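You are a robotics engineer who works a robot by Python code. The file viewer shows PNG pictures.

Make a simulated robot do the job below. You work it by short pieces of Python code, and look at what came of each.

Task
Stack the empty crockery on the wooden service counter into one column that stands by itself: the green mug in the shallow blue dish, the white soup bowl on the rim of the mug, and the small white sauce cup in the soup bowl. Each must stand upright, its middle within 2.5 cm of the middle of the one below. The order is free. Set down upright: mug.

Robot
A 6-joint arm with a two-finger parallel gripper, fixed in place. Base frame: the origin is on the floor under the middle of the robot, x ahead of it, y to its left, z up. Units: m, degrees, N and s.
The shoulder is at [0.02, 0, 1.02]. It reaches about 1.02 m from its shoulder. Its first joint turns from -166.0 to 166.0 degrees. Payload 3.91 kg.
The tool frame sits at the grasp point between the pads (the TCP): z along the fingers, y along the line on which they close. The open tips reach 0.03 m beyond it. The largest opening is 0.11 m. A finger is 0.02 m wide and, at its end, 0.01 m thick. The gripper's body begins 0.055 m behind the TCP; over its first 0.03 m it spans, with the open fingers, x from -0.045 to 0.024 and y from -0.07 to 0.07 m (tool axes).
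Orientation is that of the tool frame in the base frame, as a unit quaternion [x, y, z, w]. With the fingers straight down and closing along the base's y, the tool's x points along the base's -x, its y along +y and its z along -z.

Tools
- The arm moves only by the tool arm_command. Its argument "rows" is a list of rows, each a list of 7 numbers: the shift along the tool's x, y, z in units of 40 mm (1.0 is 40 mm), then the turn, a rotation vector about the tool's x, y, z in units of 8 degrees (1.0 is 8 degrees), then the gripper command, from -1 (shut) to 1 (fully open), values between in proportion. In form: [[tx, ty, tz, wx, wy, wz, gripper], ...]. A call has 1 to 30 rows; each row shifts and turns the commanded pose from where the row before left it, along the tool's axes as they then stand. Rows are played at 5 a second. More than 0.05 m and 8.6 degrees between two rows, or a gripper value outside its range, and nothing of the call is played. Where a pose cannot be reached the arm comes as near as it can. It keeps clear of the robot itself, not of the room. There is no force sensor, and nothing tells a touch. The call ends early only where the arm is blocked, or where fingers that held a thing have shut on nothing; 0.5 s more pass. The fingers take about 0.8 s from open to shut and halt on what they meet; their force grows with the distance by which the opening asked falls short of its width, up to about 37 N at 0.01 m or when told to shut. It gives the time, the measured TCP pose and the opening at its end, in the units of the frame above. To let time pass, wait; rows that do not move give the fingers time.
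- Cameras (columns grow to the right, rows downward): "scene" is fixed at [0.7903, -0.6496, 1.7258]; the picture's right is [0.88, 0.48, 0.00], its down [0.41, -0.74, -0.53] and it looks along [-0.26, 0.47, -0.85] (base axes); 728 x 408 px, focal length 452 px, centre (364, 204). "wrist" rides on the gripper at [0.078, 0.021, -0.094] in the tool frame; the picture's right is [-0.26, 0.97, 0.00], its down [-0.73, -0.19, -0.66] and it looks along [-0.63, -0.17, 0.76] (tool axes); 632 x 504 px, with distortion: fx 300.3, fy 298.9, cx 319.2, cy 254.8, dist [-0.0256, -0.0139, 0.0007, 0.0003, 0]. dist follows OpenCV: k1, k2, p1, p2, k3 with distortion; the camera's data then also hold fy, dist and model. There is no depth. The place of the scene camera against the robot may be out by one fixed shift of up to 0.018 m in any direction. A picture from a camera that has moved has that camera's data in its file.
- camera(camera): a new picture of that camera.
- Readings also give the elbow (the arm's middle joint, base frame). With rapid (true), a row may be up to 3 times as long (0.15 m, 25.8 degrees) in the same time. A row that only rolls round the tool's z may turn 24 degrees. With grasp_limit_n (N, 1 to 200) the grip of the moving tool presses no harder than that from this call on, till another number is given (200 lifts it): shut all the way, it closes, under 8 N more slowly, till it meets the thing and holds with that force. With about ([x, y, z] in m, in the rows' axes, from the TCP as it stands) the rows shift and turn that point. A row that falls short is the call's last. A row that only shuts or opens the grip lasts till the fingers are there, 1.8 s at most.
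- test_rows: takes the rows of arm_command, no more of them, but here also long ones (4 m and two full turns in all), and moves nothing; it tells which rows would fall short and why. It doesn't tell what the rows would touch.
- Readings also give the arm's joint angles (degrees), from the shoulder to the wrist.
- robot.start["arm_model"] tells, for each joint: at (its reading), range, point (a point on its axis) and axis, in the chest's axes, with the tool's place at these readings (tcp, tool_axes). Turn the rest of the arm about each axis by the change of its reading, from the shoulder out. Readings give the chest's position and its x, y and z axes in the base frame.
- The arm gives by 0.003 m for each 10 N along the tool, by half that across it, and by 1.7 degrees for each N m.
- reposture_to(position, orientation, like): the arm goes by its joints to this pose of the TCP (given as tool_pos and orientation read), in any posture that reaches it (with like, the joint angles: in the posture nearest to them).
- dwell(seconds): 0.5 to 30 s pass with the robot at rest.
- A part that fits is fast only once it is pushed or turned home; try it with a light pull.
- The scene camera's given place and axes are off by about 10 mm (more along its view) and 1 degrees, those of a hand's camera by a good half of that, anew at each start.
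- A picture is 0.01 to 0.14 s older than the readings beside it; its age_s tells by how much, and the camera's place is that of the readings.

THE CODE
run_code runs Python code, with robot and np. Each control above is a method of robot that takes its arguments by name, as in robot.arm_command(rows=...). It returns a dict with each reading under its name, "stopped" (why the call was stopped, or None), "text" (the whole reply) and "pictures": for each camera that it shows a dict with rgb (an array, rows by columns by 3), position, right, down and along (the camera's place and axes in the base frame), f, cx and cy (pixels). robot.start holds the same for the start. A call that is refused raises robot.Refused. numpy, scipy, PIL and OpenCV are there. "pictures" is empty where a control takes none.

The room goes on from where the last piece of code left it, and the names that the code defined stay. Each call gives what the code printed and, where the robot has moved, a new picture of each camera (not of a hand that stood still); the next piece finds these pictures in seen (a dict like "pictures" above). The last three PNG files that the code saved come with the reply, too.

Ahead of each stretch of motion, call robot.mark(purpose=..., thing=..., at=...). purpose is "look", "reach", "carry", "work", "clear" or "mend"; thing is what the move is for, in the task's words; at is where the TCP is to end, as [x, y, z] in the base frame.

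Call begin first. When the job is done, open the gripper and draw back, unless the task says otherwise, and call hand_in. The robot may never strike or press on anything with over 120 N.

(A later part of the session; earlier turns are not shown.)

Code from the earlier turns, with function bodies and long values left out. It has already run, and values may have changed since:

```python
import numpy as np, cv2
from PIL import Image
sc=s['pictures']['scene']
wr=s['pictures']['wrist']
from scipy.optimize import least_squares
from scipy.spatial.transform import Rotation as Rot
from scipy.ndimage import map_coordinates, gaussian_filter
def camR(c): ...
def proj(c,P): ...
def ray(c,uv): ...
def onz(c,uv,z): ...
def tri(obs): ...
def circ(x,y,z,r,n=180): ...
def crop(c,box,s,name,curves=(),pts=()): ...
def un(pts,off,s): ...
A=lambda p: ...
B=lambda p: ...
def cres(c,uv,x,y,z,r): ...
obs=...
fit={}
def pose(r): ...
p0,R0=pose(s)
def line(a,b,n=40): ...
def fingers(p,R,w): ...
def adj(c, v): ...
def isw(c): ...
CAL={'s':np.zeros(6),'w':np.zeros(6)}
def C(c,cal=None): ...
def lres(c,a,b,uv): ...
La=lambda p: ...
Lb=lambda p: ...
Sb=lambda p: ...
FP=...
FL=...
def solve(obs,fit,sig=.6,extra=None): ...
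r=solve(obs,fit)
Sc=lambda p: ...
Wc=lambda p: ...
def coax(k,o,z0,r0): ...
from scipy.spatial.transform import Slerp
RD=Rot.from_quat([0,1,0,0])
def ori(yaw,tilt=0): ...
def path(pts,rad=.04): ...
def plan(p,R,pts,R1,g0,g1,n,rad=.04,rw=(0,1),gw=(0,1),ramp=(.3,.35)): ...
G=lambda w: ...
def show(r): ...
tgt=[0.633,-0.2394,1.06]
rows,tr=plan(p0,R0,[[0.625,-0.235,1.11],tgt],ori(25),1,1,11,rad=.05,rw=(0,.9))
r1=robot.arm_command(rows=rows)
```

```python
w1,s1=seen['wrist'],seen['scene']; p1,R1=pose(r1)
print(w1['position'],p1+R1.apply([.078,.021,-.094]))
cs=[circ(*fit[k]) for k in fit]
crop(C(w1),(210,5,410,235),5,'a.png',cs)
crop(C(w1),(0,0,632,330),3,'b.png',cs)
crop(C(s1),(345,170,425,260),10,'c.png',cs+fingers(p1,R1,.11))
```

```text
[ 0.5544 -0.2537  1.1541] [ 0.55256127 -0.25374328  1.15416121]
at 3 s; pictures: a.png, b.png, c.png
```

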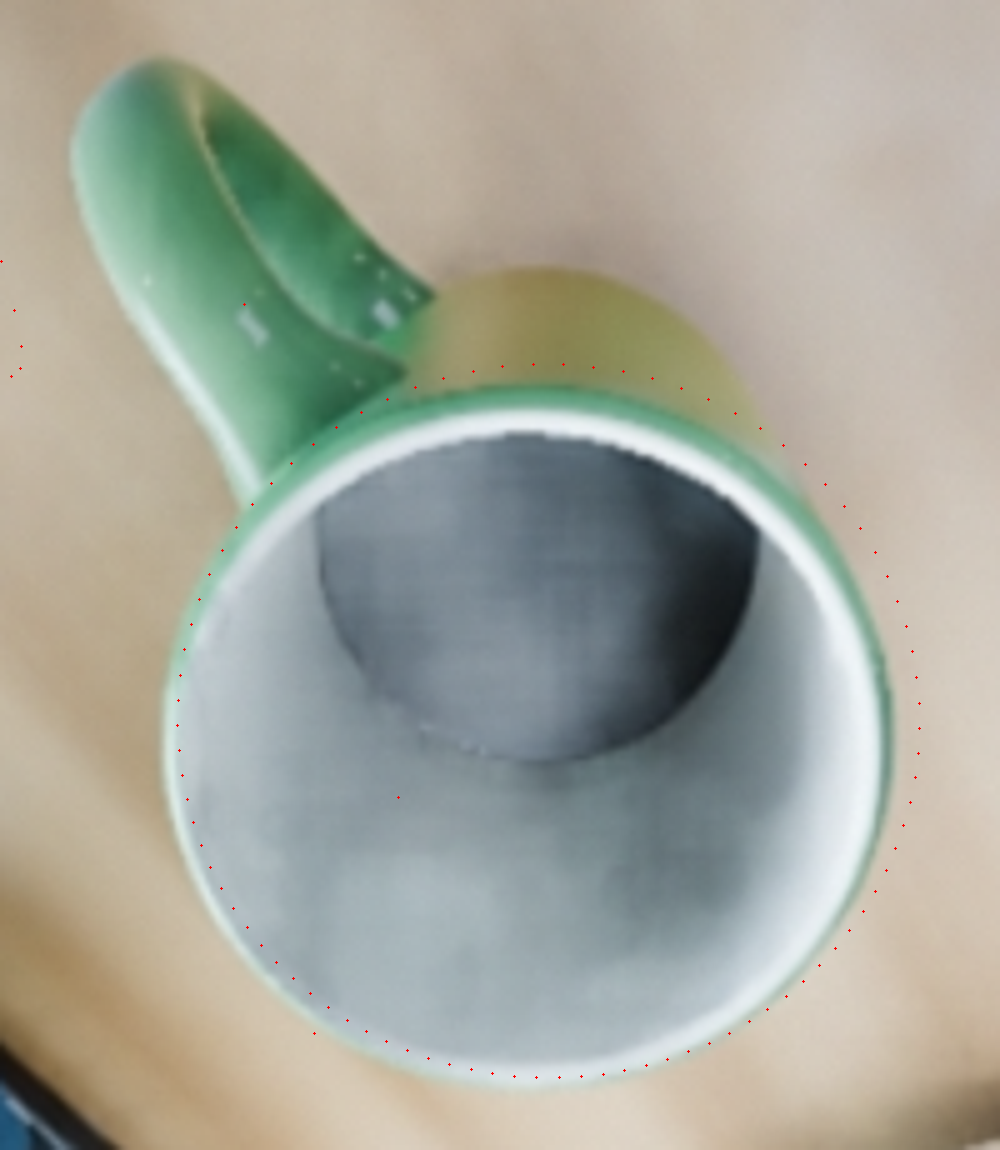

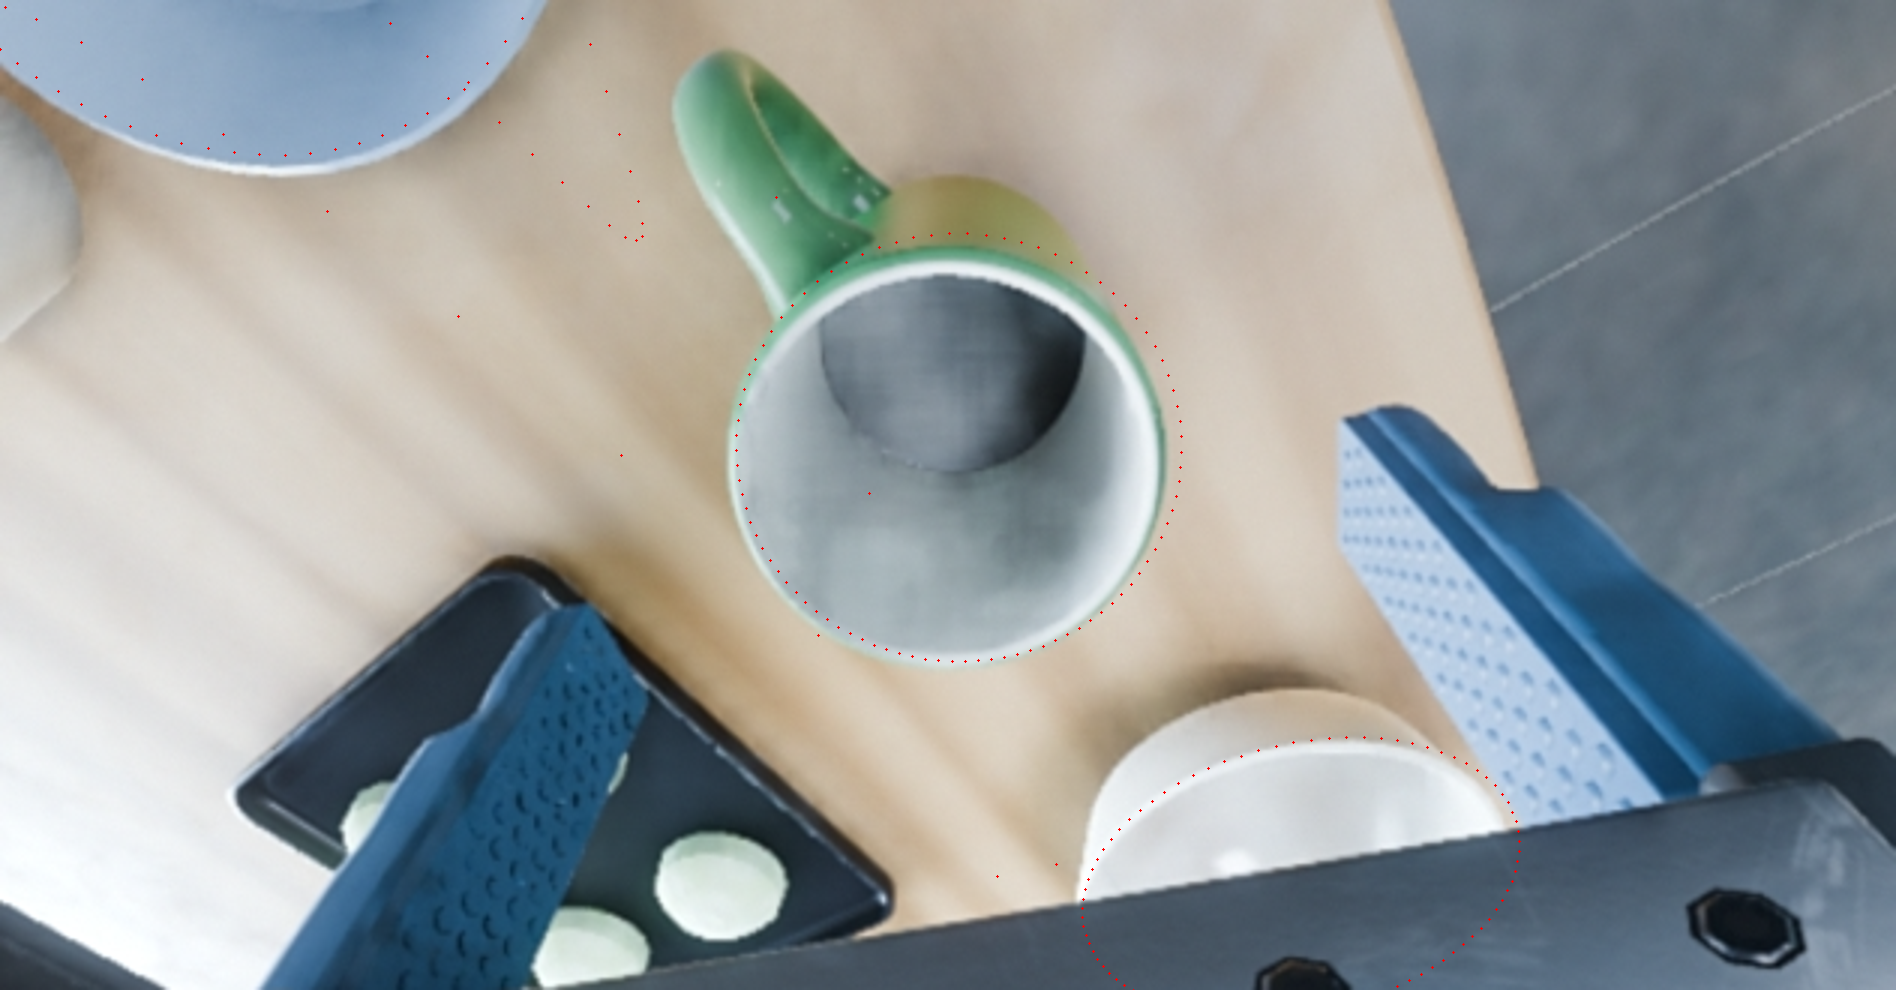

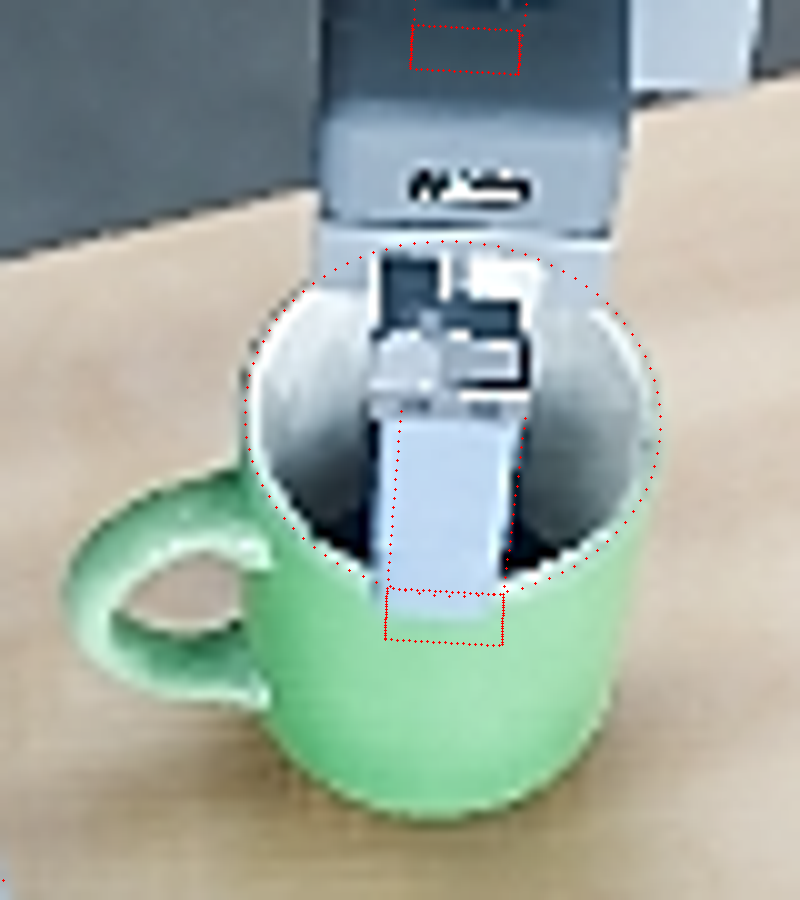

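```python
rr=robot.camera(camera='wrist'); print(rr['text']); print(rr['pictures']['wrist']['position'])
print(R0.inv().apply(wr['position']-p0))
CT=np.array([.078,.021,-.094]); MT=R0.inv().as_matrix()@camR(wr).T; print(MT.round(4))
print((R1.inv().as_matrix()@camR(w1).T).round(4))
U=lambda p:un(p,(210,5),5); V=lambda p:un(p,(0,0),3)
obs['mug'].append((w1,U([(530,387),(893,720),(530,1089),(163,740),(680,420),(800,510),(865,620),(850,905),(720,1040),(380,1055),(230,930),(195,600),(290,470),(400,407)])))
obs['dish'].append((w1,V([(280,177),(140,147),(50,100),(400,152),(490,82),(540,12)])))
obs['bowl'].append((w1,V([(1350,737),(1230,757),(1140,808),(1083,880),(1440,756),(1505,810)])))
r=solve(obs,fit); print(r.fun[:41].round(1))
```

```text
taken
[ 0.5544 -0.2537  1.1541]
[ 0.07784206  0.02085552 -0.09444206]
[[-0.2548 -0.7301 -0.6341]
 [ 0.967  -0.1937 -0.1654]
 [-0.0019 -0.6554  0.7553]]
[[-2.557e-01 -7.291e-01 -6.348e-01]
 [ 9.667e-01 -1.926e-01 -1.681e-01]
 [ 2.000e-04 -6.567e-01  7.542e-01]]
cost 50.9 144 s [19.6  5.8  0.3] [-0.29 -0.45 -0.44] w [ 1.3  7.5 13.2] [-0.35 -0.44 -0.05] [0.0096 0.03  ]
mug [ 0.6366 -0.2408  0.9949  0.0389] sd mm [0.4 0.2 1.1 0.2] rms [0.37, 0.42, 0.5]
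dish [ 0.5385 -0.3961  0.9326  0.0802] sd mm [0.4 0.9 1.5 0.3] rms [0.61, 1.0, 0.55]
dishfl [ 0.5385 -0.3967  0.9033  0.0513] sd mm [0.7 1.  1.7 0.3] rms [0.46, 0.93]
bowl [ 0.7701 -0.1071  0.9594  0.0679] sd mm [0.9 0.7 1.3 0.4] rms [0.52, 0.53, 0.4]
cup [ 0.6377 -0.4939  0.9382  0.037 ] sd mm [1.  1.1 1.6 0.4] rms [0.42, 0.44]
[ 1.6  0.5  0.  -0.4 -0.6 -0.6  0.2  1.2  1.5 -0.7 -0.9 -0.1 -1.  -0.
  1.  -0.9 -0.4  0.4 -0.8 -0.4 -0.2  1.4  0.3 -0.3 -0.  -0.3 -0.4 -0.8
  0.7 -1.1  0.1 -0.9  0.1 -0.4 -0.5  0.9  0.6 -0.5  0.  -0.3 -0.4]
at 3 s; pictures: none, as the robot has not moved
```

```python
cur=np.array([0.633,-0.2394,1.06]); Rc=ori(25)
tgt=np.array([0.636,-0.2406,0.980])
rows,tr=plan(cur,Rc,[tgt],Rc,1,G(.096),6,gw=(.3,1))
rows.append([0,0,0,0,0,0,-1])
r2=robot.arm_command(rows=rows,grasp_limit_n=25); show(r2); cur=tgt
def campose(w):
    R=Rot.from_matrix(camR(w).T@np.linalg.inv(MT0)); return w['position']-R.apply(CT0),R
MT0=np.array([[-.2560,-.7297,-.6340],[.9667,-.1933,-.1679],[0,-.6558,.7549]]); CT0=np.array([.0778,.0207,-.0942])
print(campose(r2['pictures']['wrist'])[0] if 'wrist' in r2['pictures'] else None)
```

```text
{'time': 4.2, 'tool_pos': [0.6349, -0.2366, 1.0211], 'orientation': [-0.22, 0.975, 0.043, -0.001], 'width': 0.1008, 'joint angles': [22.3, 46.4, 0.0, 54.8, 4.1, 81.8, -48.4], 'stopped': 'stopped in row 6: the arm was blocked; the commanded pose is now the measured one'}
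None
at 4 s; pictures: scene, wrist
```

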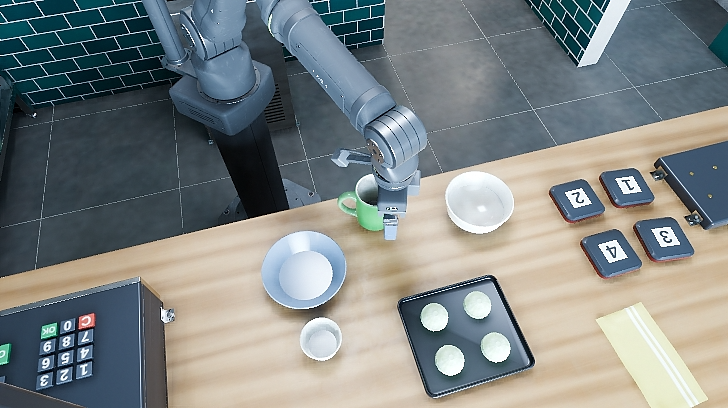

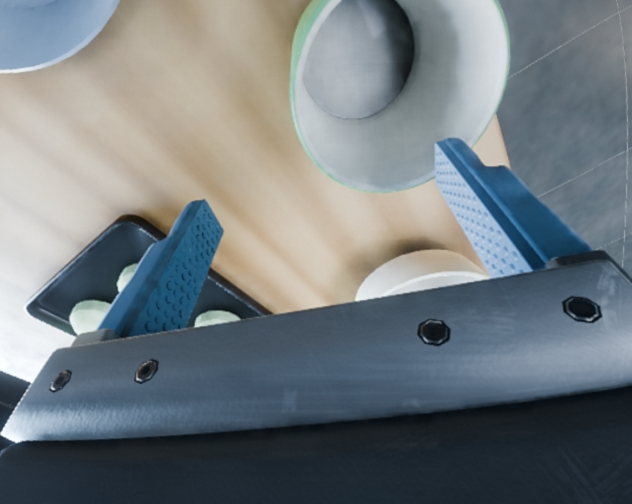

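```python
print(r2['text'])
w2=robot.camera(camera='wrist')['pictures']['wrist']; s2=robot.camera(camera='scene')['pictures']['scene']
p2,R2=pose(r2); print(campose(w2)[0],campose(w2)[1].as_quat(),campose(seen['wrist'])[0])
print('tips',p2+R2.apply([0,.0504,.03]),p2+R2.apply([0,-.0504,.03]))
crop(C(w2),(270,0,540,215),5,'a.png',fingers(p2,R2,.1008))
crop(C(s2),(325,150,435,255),10,'b.png',fingers(p2,R2,.1008))
d=np.abs(s2['rgb'].astype(int)-sc['rgb']).max(2); Image.fromarray(np.clip(d*3,0,255).astype('uint8')).resize((1456,816)).save('c.png')
```

```text
time: 4.2
tool_pos: [0.6349, -0.2366, 1.0211]
orientation: [-0.22, 0.975, 0.043, -0.001]
width: 0.1008
joint angles: [22.3, 46.4, 0.0, 54.8, 4.1, 81.8, -48.4]
elbow: [0.2818, -0.1086, 1.3306]
joints allow a turn about the tool's z of: [220.0, -120.0]
chest position: [0.0004, -0.0004, 1.0199]
chest axes: [[1.0, 0.0, 0.0001], [0.0, 1.0, -0.0001], [-0.0001, 0.0001, 1.0]]
stopped in row 6: the arm was blocked; the commanded pose is now the measured one
[ 0.63575948 -0.23581252  1.01931284] [-2.19046102e-01  9.74713112e-01  4.41918318e-02 -4.85729009e-04] [ 0.63575948 -0.23581252  1.01931284]
tips [ 0.61267608 -0.18876056  0.99545541] [ 0.65587281 -0.27943922  0.9869664 ]
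at 4 s; pictures: a.png, b.png, c.png
```

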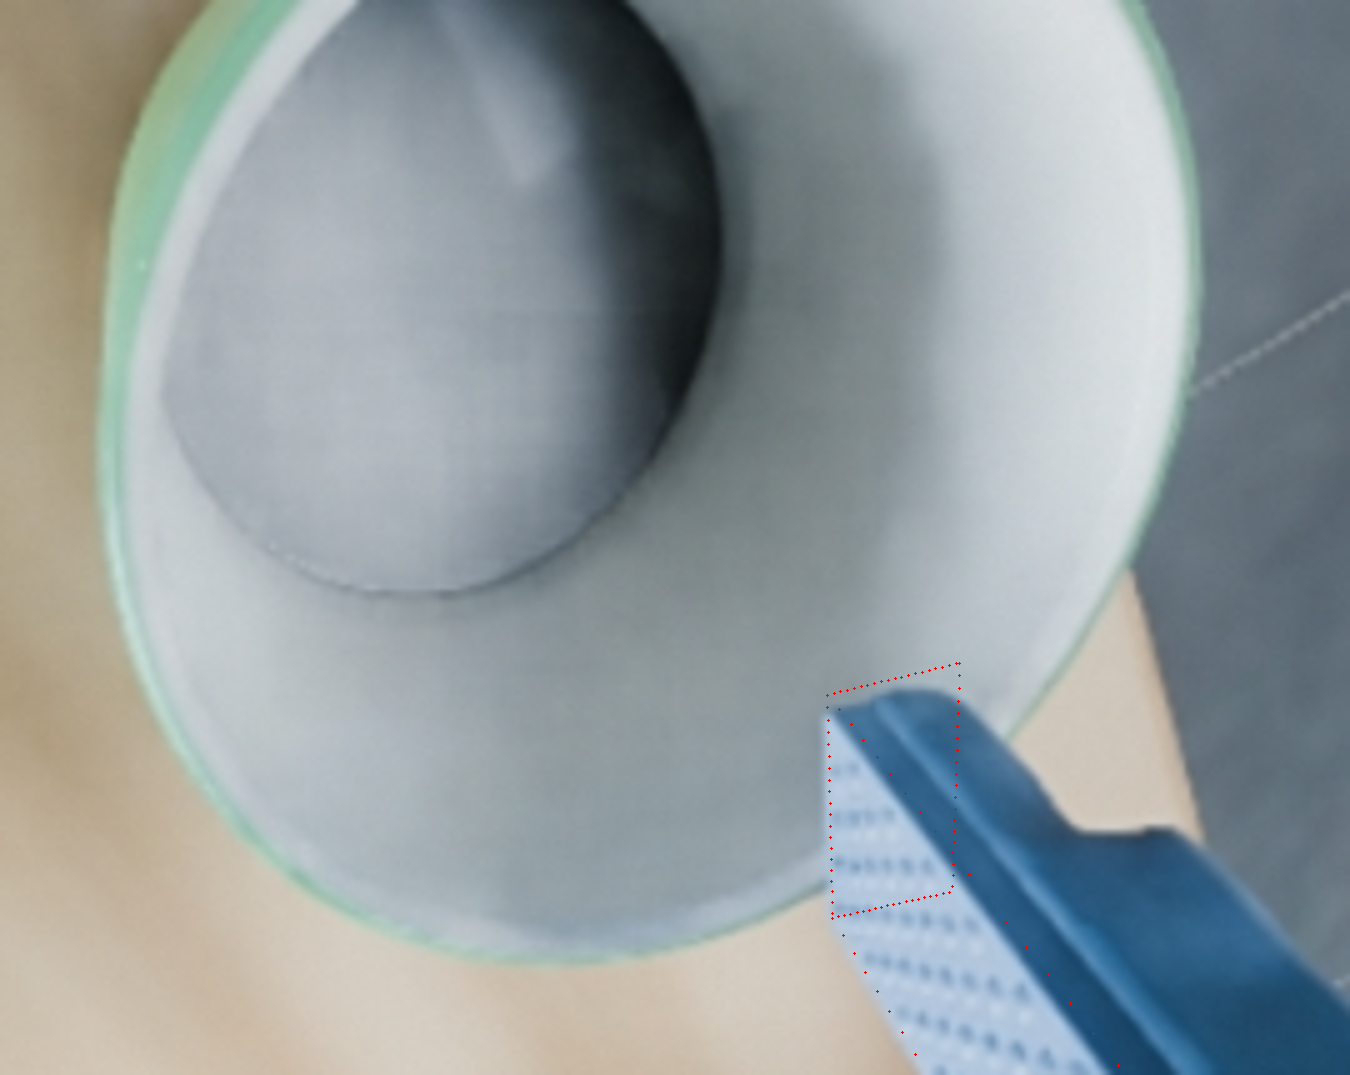

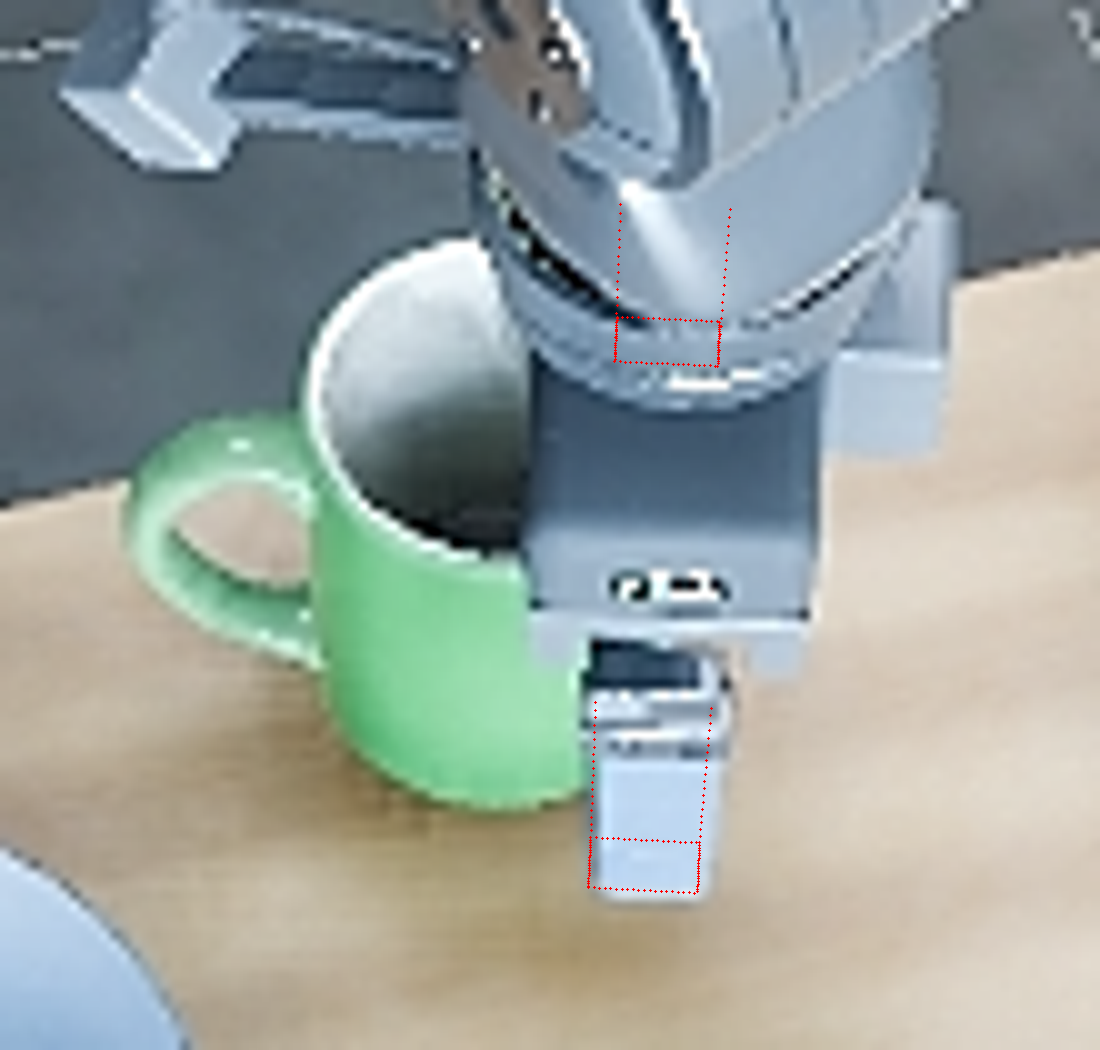

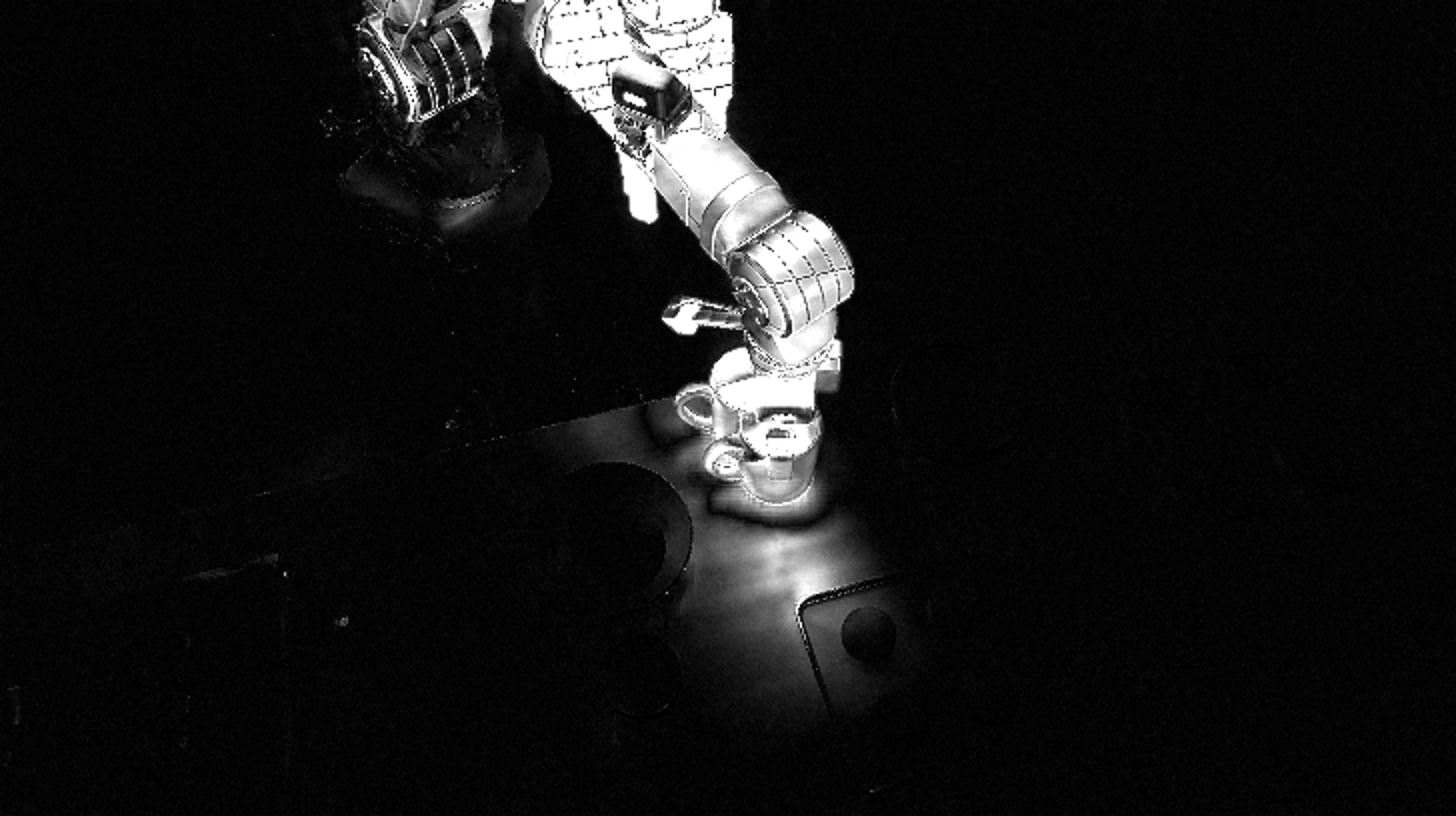

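```python
U=lambda p:un(p,(270,0),5); V=lambda p:un(p,(325,150),10)
o=[(w2,U([(1148,5),(1190,130),(1204,270),(1188,410),(1130,575),(1030,725),(800,895),(680,945),(550,968),(400,940),(270,865),(170,735),(112,580)])),(s2,V([(460,238),(360,283),(303,395),(350,505),(480,562)]))]
def cfit(o,v0,free=(0,1,2,3)):
    v0=np.array(v0,float); free=list(free)
    def f(x):
        v=v0.copy(); v[free]=x; return np.concatenate([cres(C(c),uv,*v) for c,uv in o])
    r=least_squares(f,v0[free],x_scale=.01,loss='soft_l1'); v=v0.copy(); v[free]=r.x
    print(v.round(4),'rms',np.sqrt(np.mean(r.fun**2)).round(2),len(r.fun)); return v
m2=cfit(o,[.59,-.2,.995,.039]); cfit(o[:1],[.59,-.2,.994,.0389],(0,1,2)); cfit(o[1:],[.59,-.2,.994,.0389],(0,1))
cfit([(w2,U([(635,5),(700,110),(724,250),(690,400),(600,525),(420,597),(280,555),(190,460)]))],[.59,-.2,.908,.033],(0,1,3))
cfit([(w1,un([(318,540),(345,640),(430,730),(540,763),(660,730),(735,640),(760,545)],(210,5),5))],[.63,-.24,.908,.033],(0,1,3))
q=onz(C(s2),V([(145,525)]),.96)[0]; print(np.degrees(np.arctan2(*(q[:2]-m2[:2])[::-1])),np.linalg.norm(q[:2]-m2[:2]))
print('edge',onz(C(sc),A([(0,355),(400,258),(1015,112)]),.9))
```

```text
[ 0.5903 -0.2142  1.0003  0.0371] rms 0.65 18
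[ 0.5912 -0.2122  0.9951  0.0389] rms 0.69 13
[ 0.5884 -0.2097  0.994   0.0389] rms 0.16 5
[ 0.5916 -0.2115  0.908   0.0334] rms 0.29 8
[ 0.6371 -0.2405  0.908   0.0335] rms 0.27 7
-147.8981234549644 0.07070722114181523
edge [[ 0.34989323 -0.36203779  0.9       ]
 [ 0.47072433 -0.23942417  0.9       ]
 [ 0.67012957 -0.03938757  0.9       ]]
at 4 s; pictures: none, as the robot has not moved
```

```python
cur=(p2+campose(w2)[0])/2; Rc=Rot.concatenate([R2,campose(w2)[1]]).mean()
tgt=np.array([0.591,-0.2117,1.045])
rows,tr=plan(cur,Rc,[cur+[0,0,.032],tgt],ori(27),G(.1008),1,8,rad=.02,rw=(.1,.9),gw=(.2,.6))
print(tr.round(3))
robot.mark(purpose='mend',thing='green mug',at=list(map(float,tgt)))
r3=robot.arm_command(rows=rows); show(r3); cur=tgt; Rc=ori(27)
```

```text
[[ 0.635 -0.236  1.023]
 [ 0.635 -0.236  1.032]
 [ 0.632 -0.235  1.045]
 [ 0.622 -0.229  1.05 ]
 [ 0.61  -0.222  1.048]
 [ 0.599 -0.216  1.046]
 [ 0.593 -0.213  1.045]
 [ 0.591 -0.212  1.045]]
{'time': 6.3, 'tool_pos': [0.5921, -0.2123, 1.0439], 'orientation': [-0.235, 0.972, -0.011, 0.002], 'width': 0.1101, 'joint angles': [19.9, 36.6, 0.0, 67.4, -1.0, 75.3, -46.9], 'stopped': None}
at 6 s; pictures: scene, wrist
```

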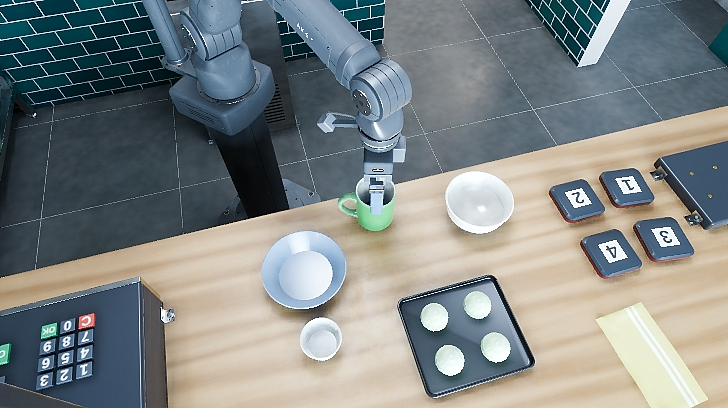

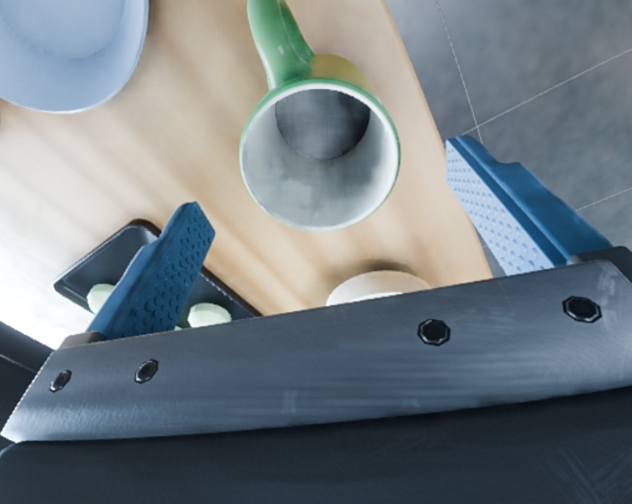

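```python
def best(r,w):
    p,R=pose(r); q,Q=campose(w); return (p+q)/2,Rot.concatenate([R,Q]).mean()
def snap():
    return robot.camera(camera='wrist')['pictures']['wrist'],robot.camera(camera='scene')['pictures']['scene']
def edges(c,P,k=3,thr=4,keep=None):
    uv=proj(C(c),P); t=np.roll(uv,-1,0)-np.roll(uv,1,0); t/=np.linalg.norm(t,axis=1)[:,None]; nrm=np.c_[t[:,1],-t[:,0]]
    lab=cv2.cvtColor(c['rgb'],cv2.COLOR_RGB2LAB).astype(float)*[1,2.5,2.5]; H,W=lab.shape[:2]
    ss=np.arange(-k-1,k+1.01,.25); out=[]
    for u,n in zip(uv,nrm):
        if not(k+2<u[0]<W-k-2 and k+2<u[1]<H-k-2) or (keep and not keep(u)): continue
        pr=np.mean([[map_coordinates(lab[...,j],[u[1]+ss*n[1]+o*n[0],u[0]+ss*n[0]-o*n[1]],order=1) for j in range(3)] for o in(-1,0,1)],0)
        g=np.linalg.norm(gaussian_filter(pr,(0,2.5),order=(0,1),mode='nearest'),axis=0)*4; i=g[4:-4].argmax()+4
        if g[i]>thr and 4<i<len(ss)-5: out.append(u+ss[i]*n)
    return np.array(out)
w3,s3=snap(); p3,R3=best(r3,w3); print(p3,np.degrees((R3*ori(27).inv()).as_rotvec()))
m3=np.array([.591,-.2117,.995,.0389])
crop(C(w3),(225,40,415,245),5,'a.png',[circ(*m3)])
crop(C(w3),(0,0,170,130),7,'b.png',[circ(*fit['dish']),circ(*fit['dishfl'])])
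```

```text
[ 0.59180898 -0.21150774  1.04423382] [-1.1896587 -0.4406275  0.0882747]
at 6 s; pictures: a.png, b.png
```

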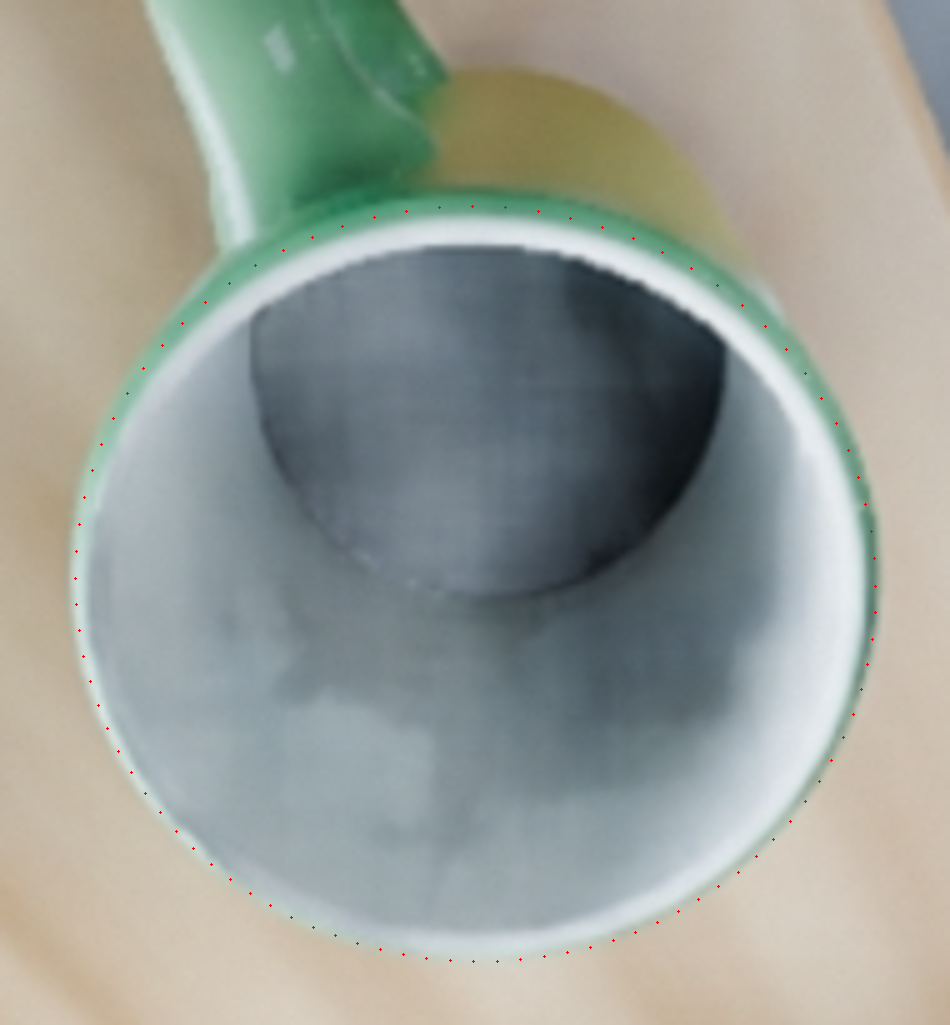

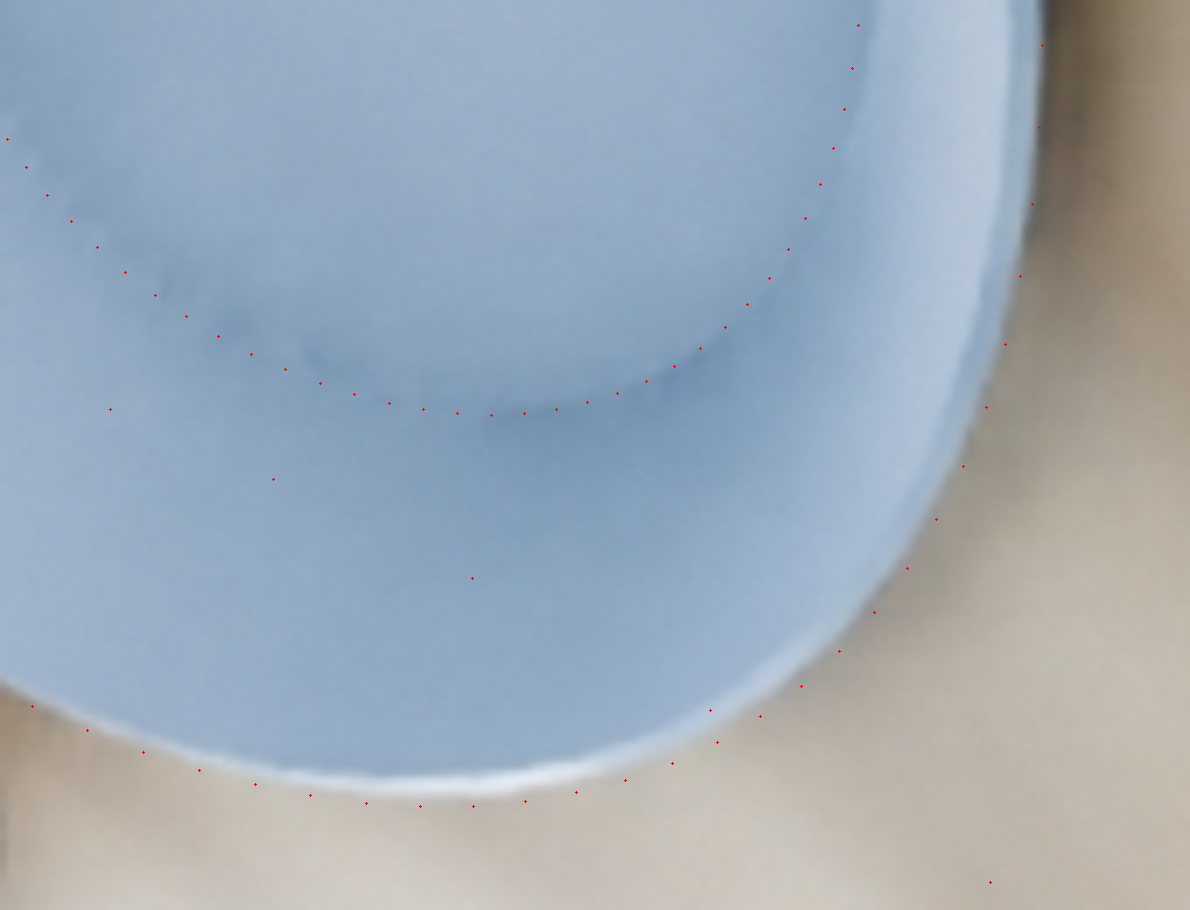

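```python
cur,Rc=p3,R3
tgt=np.array([0.5903,-0.212,0.980])
rows,tr=plan(cur,Rc,[tgt],ori(27),1,1,7,rw=(0,.6))
robot.mark(purpose='reach',thing='green mug',at=list(map(float,tgt)))
r4=robot.arm_command(rows=rows); show(r4); cur=tgt; Rc=ori(27)
w4,s4=snap(); print(best(r4,w4)[0])
crop(C(w4),(130,80,520,400),3,'a.png',[circ(.5903,-.212,.995,.0389)])
```

```text
{'time': 7.9, 'tool_pos': [0.5909, -0.2117, 0.9806], 'orientation': [-0.236, 0.972, 0.0, 0.0], 'width': 0.1101, 'joint angles': [20.3, 40.1, 0.0, 71.5, 0.1, 68.5, -47.6], 'stopped': None}
[ 0.59047944 -0.21105063  0.98033948]
at 8 s; pictures: scene, wrist, a.png
```

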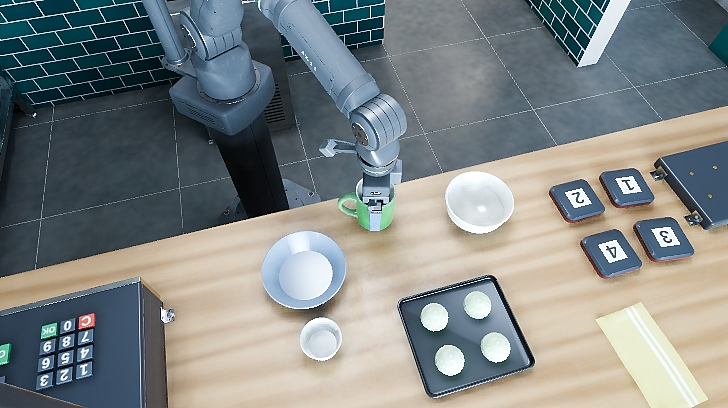

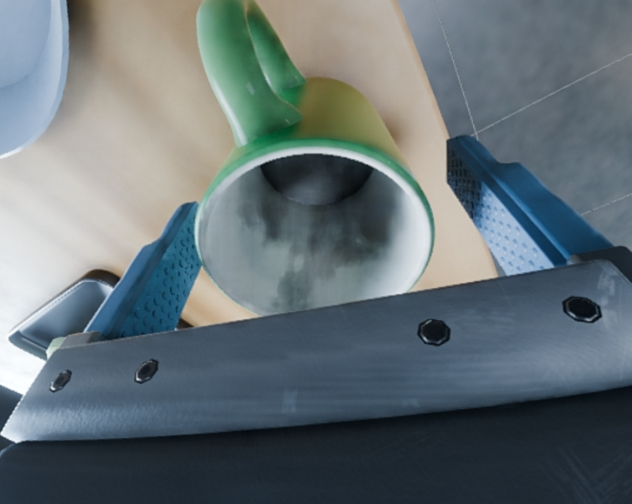

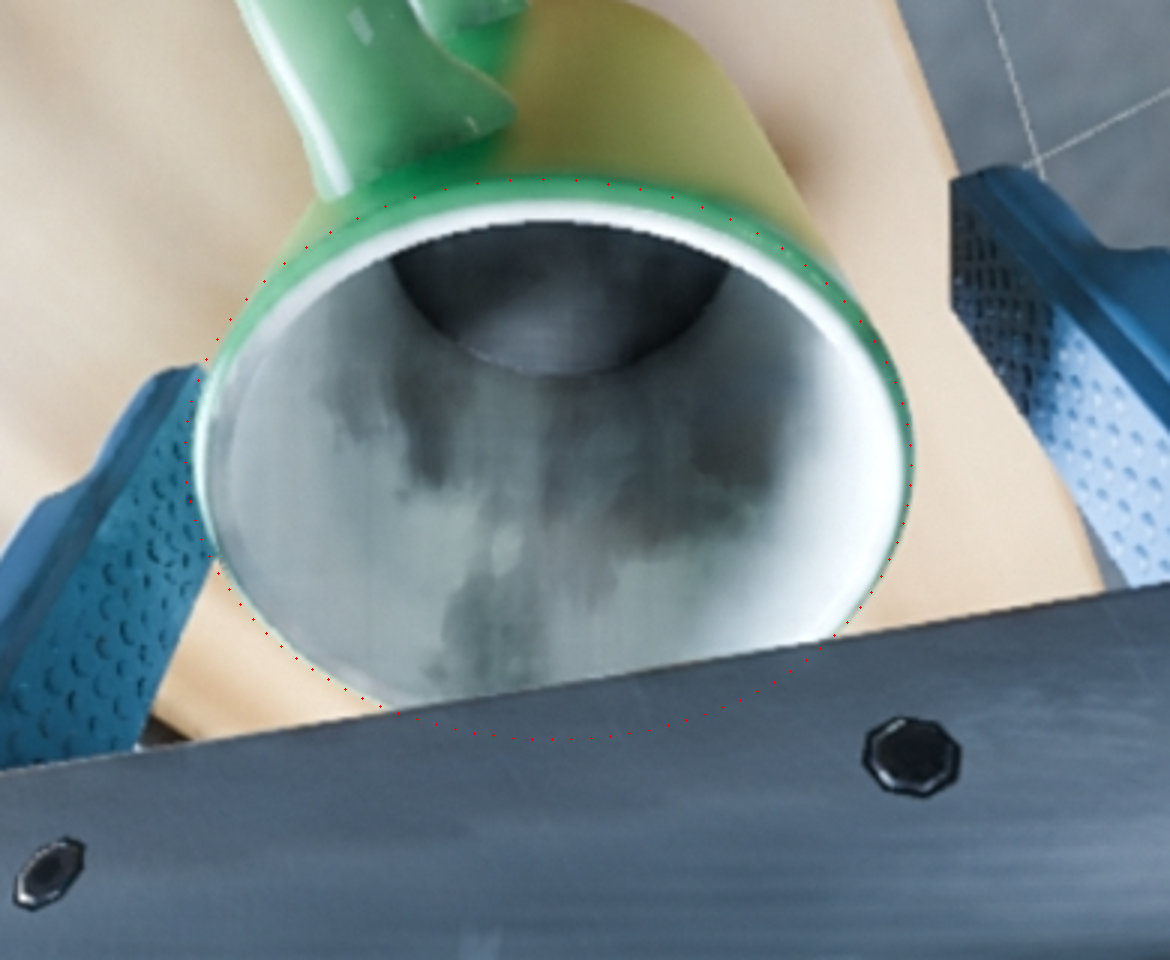

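```python
r5=robot.arm_command(rows=[[0,0,0,0,0,0,-1]],grasp_limit_n=25); show(r5)
w5,s5=snap(); print(best(r5,w5)[0])
e=edges(w3,circ(*fit['dish'],n=90),keep=lambda u:u[0]<160 and u[1]<120 and (u[0]>100 or u[1]>90))
e=e[np.abs(cres(C(w3),e,*fit['dish']))<2.5]; obs['dish'].append((w3,e))
U=lambda p:un(p,(225,40),5); V=lambda p:un(p,(130,80),3)
obs['mug2']=[o[1],(w3,U([(480,190),(650,222),(790,335),(868,470),(882,580),(845,740),(740,870),(490,961),(290,918),(140,785),(70,580),(105,410),(210,272)])),(w4,V([(560,174),(720,203),(850,297),(915,450),(880,580),(340,688),(240,595),(194,450),(230,330),(330,222)]))]
fit['mug2']=m3
r=solve(obs,fit)
```

```text
{'time': 10.4, 'tool_pos': [0.591, -0.212, 0.9808], 'orientation': [-0.236, 0.972, 0.001, 0.0], 'width': 0.0791, 'joint angles': [20.4, 40.1, 0.0, 71.5, 0.1, 68.5, -47.7], 'stopped': None}
[ 0.59061349 -0.21135523  0.98058462]
cost 88.7 195 s [19.6  6.1 -1.2] [-0.3  -0.44 -0.46] w [ 1.2  7.8 12.9] [-0.3  -0.39 -0.05] [0.0096 0.0298]
mug [ 0.6368 -0.2408  0.9946  0.0391] sd mm [0.3 0.2 1.  0.2] rms [0.3, 0.42, 0.5]
dish [ 0.5382 -0.3969  0.9319  0.0802] sd mm [0.4 0.7 1.3 0.2] rms [0.65, 0.89, 1.06, 0.58]
dishfl [ 0.5387 -0.3972  0.9025  0.0514] sd mm [0.6 0.8 1.5 0.3] rms [0.47, 0.94]
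bowl [ 0.7706 -0.1067  0.9591  0.068 ] sd mm [0.8 0.6 1.3 0.4] rms [0.53, 0.55, 0.45]
cup [ 0.638  -0.4946  0.9374  0.037 ] sd mm [1.  0.9 1.3 0.4] rms [0.43, 0.45]
mug2 [ 0.5906 -0.2116  0.9943  0.0395] sd mm [0.4 0.2 0.9 0.2] rms [0.7, 0.76, 1.38]
at 10 s; pictures: scene, wrist
```

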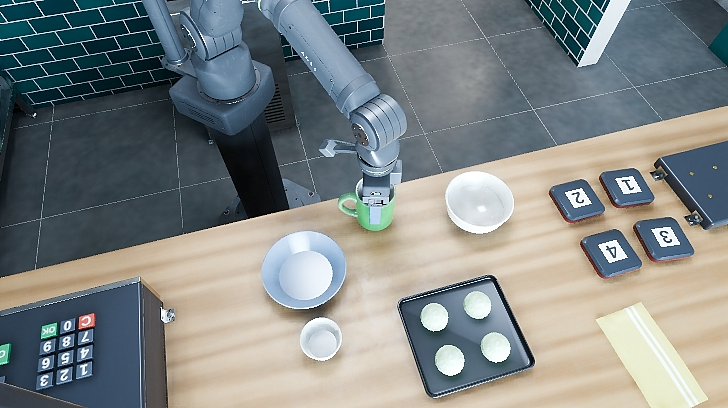

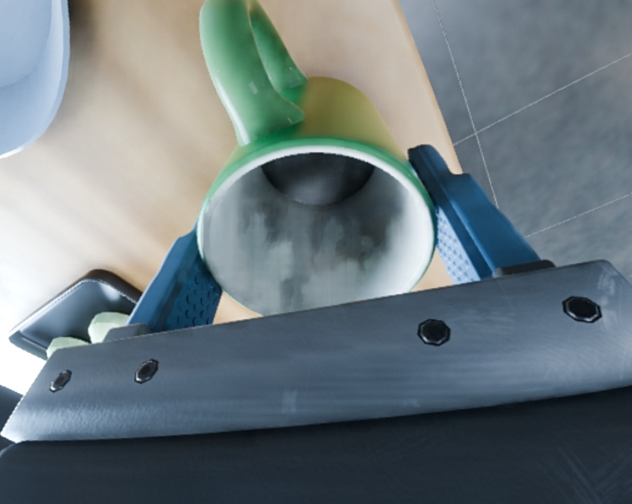

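```python
cur=np.array([.5906,-.2114,.9805])
D=np.array([.5384,-.397])
tgt=np.r_[D,1.018]
rows,tr=plan(cur,Rc,[np.r_[cur[:2],1.055],np.r_[D,1.055],tgt],ori(20),-1,-1,14,rad=[.055,.035],rw=(.15,.85))
robot.mark(purpose='carry',thing='green mug',at=[.5384,-.397,.984])
r6=robot.arm_command(rows=rows); show(r6); cur=tgt; Rc=ori(20)
w6,s6=snap(); print(best(r6,w6)[0])
cs=[circ(*fit['dish']),circ(*fit['dishfl']),circ(*fit['cup'])]
crop(C(w6),(60,0,520,340),3,'a.png',cs+[circ(*D,1.018+.0138,.0395)])
crop(C(s6),(245,190,365,375),6,'b.png',cs)
```

```text
{'time': 13.6, 'tool_pos': [0.5386, -0.3971, 1.0175], 'orientation': [-0.174, 0.985, 0.002, 0.001], 'width': 0.0791, 'joint angles': [37.6, 44.1, 0.0, 59.0, 0.2, 77.0, -57.7], 'stopped': None}
[ 0.53809322 -0.39721941  1.01645378]
at 14 s; pictures: scene, wrist, a.png, b.png
```

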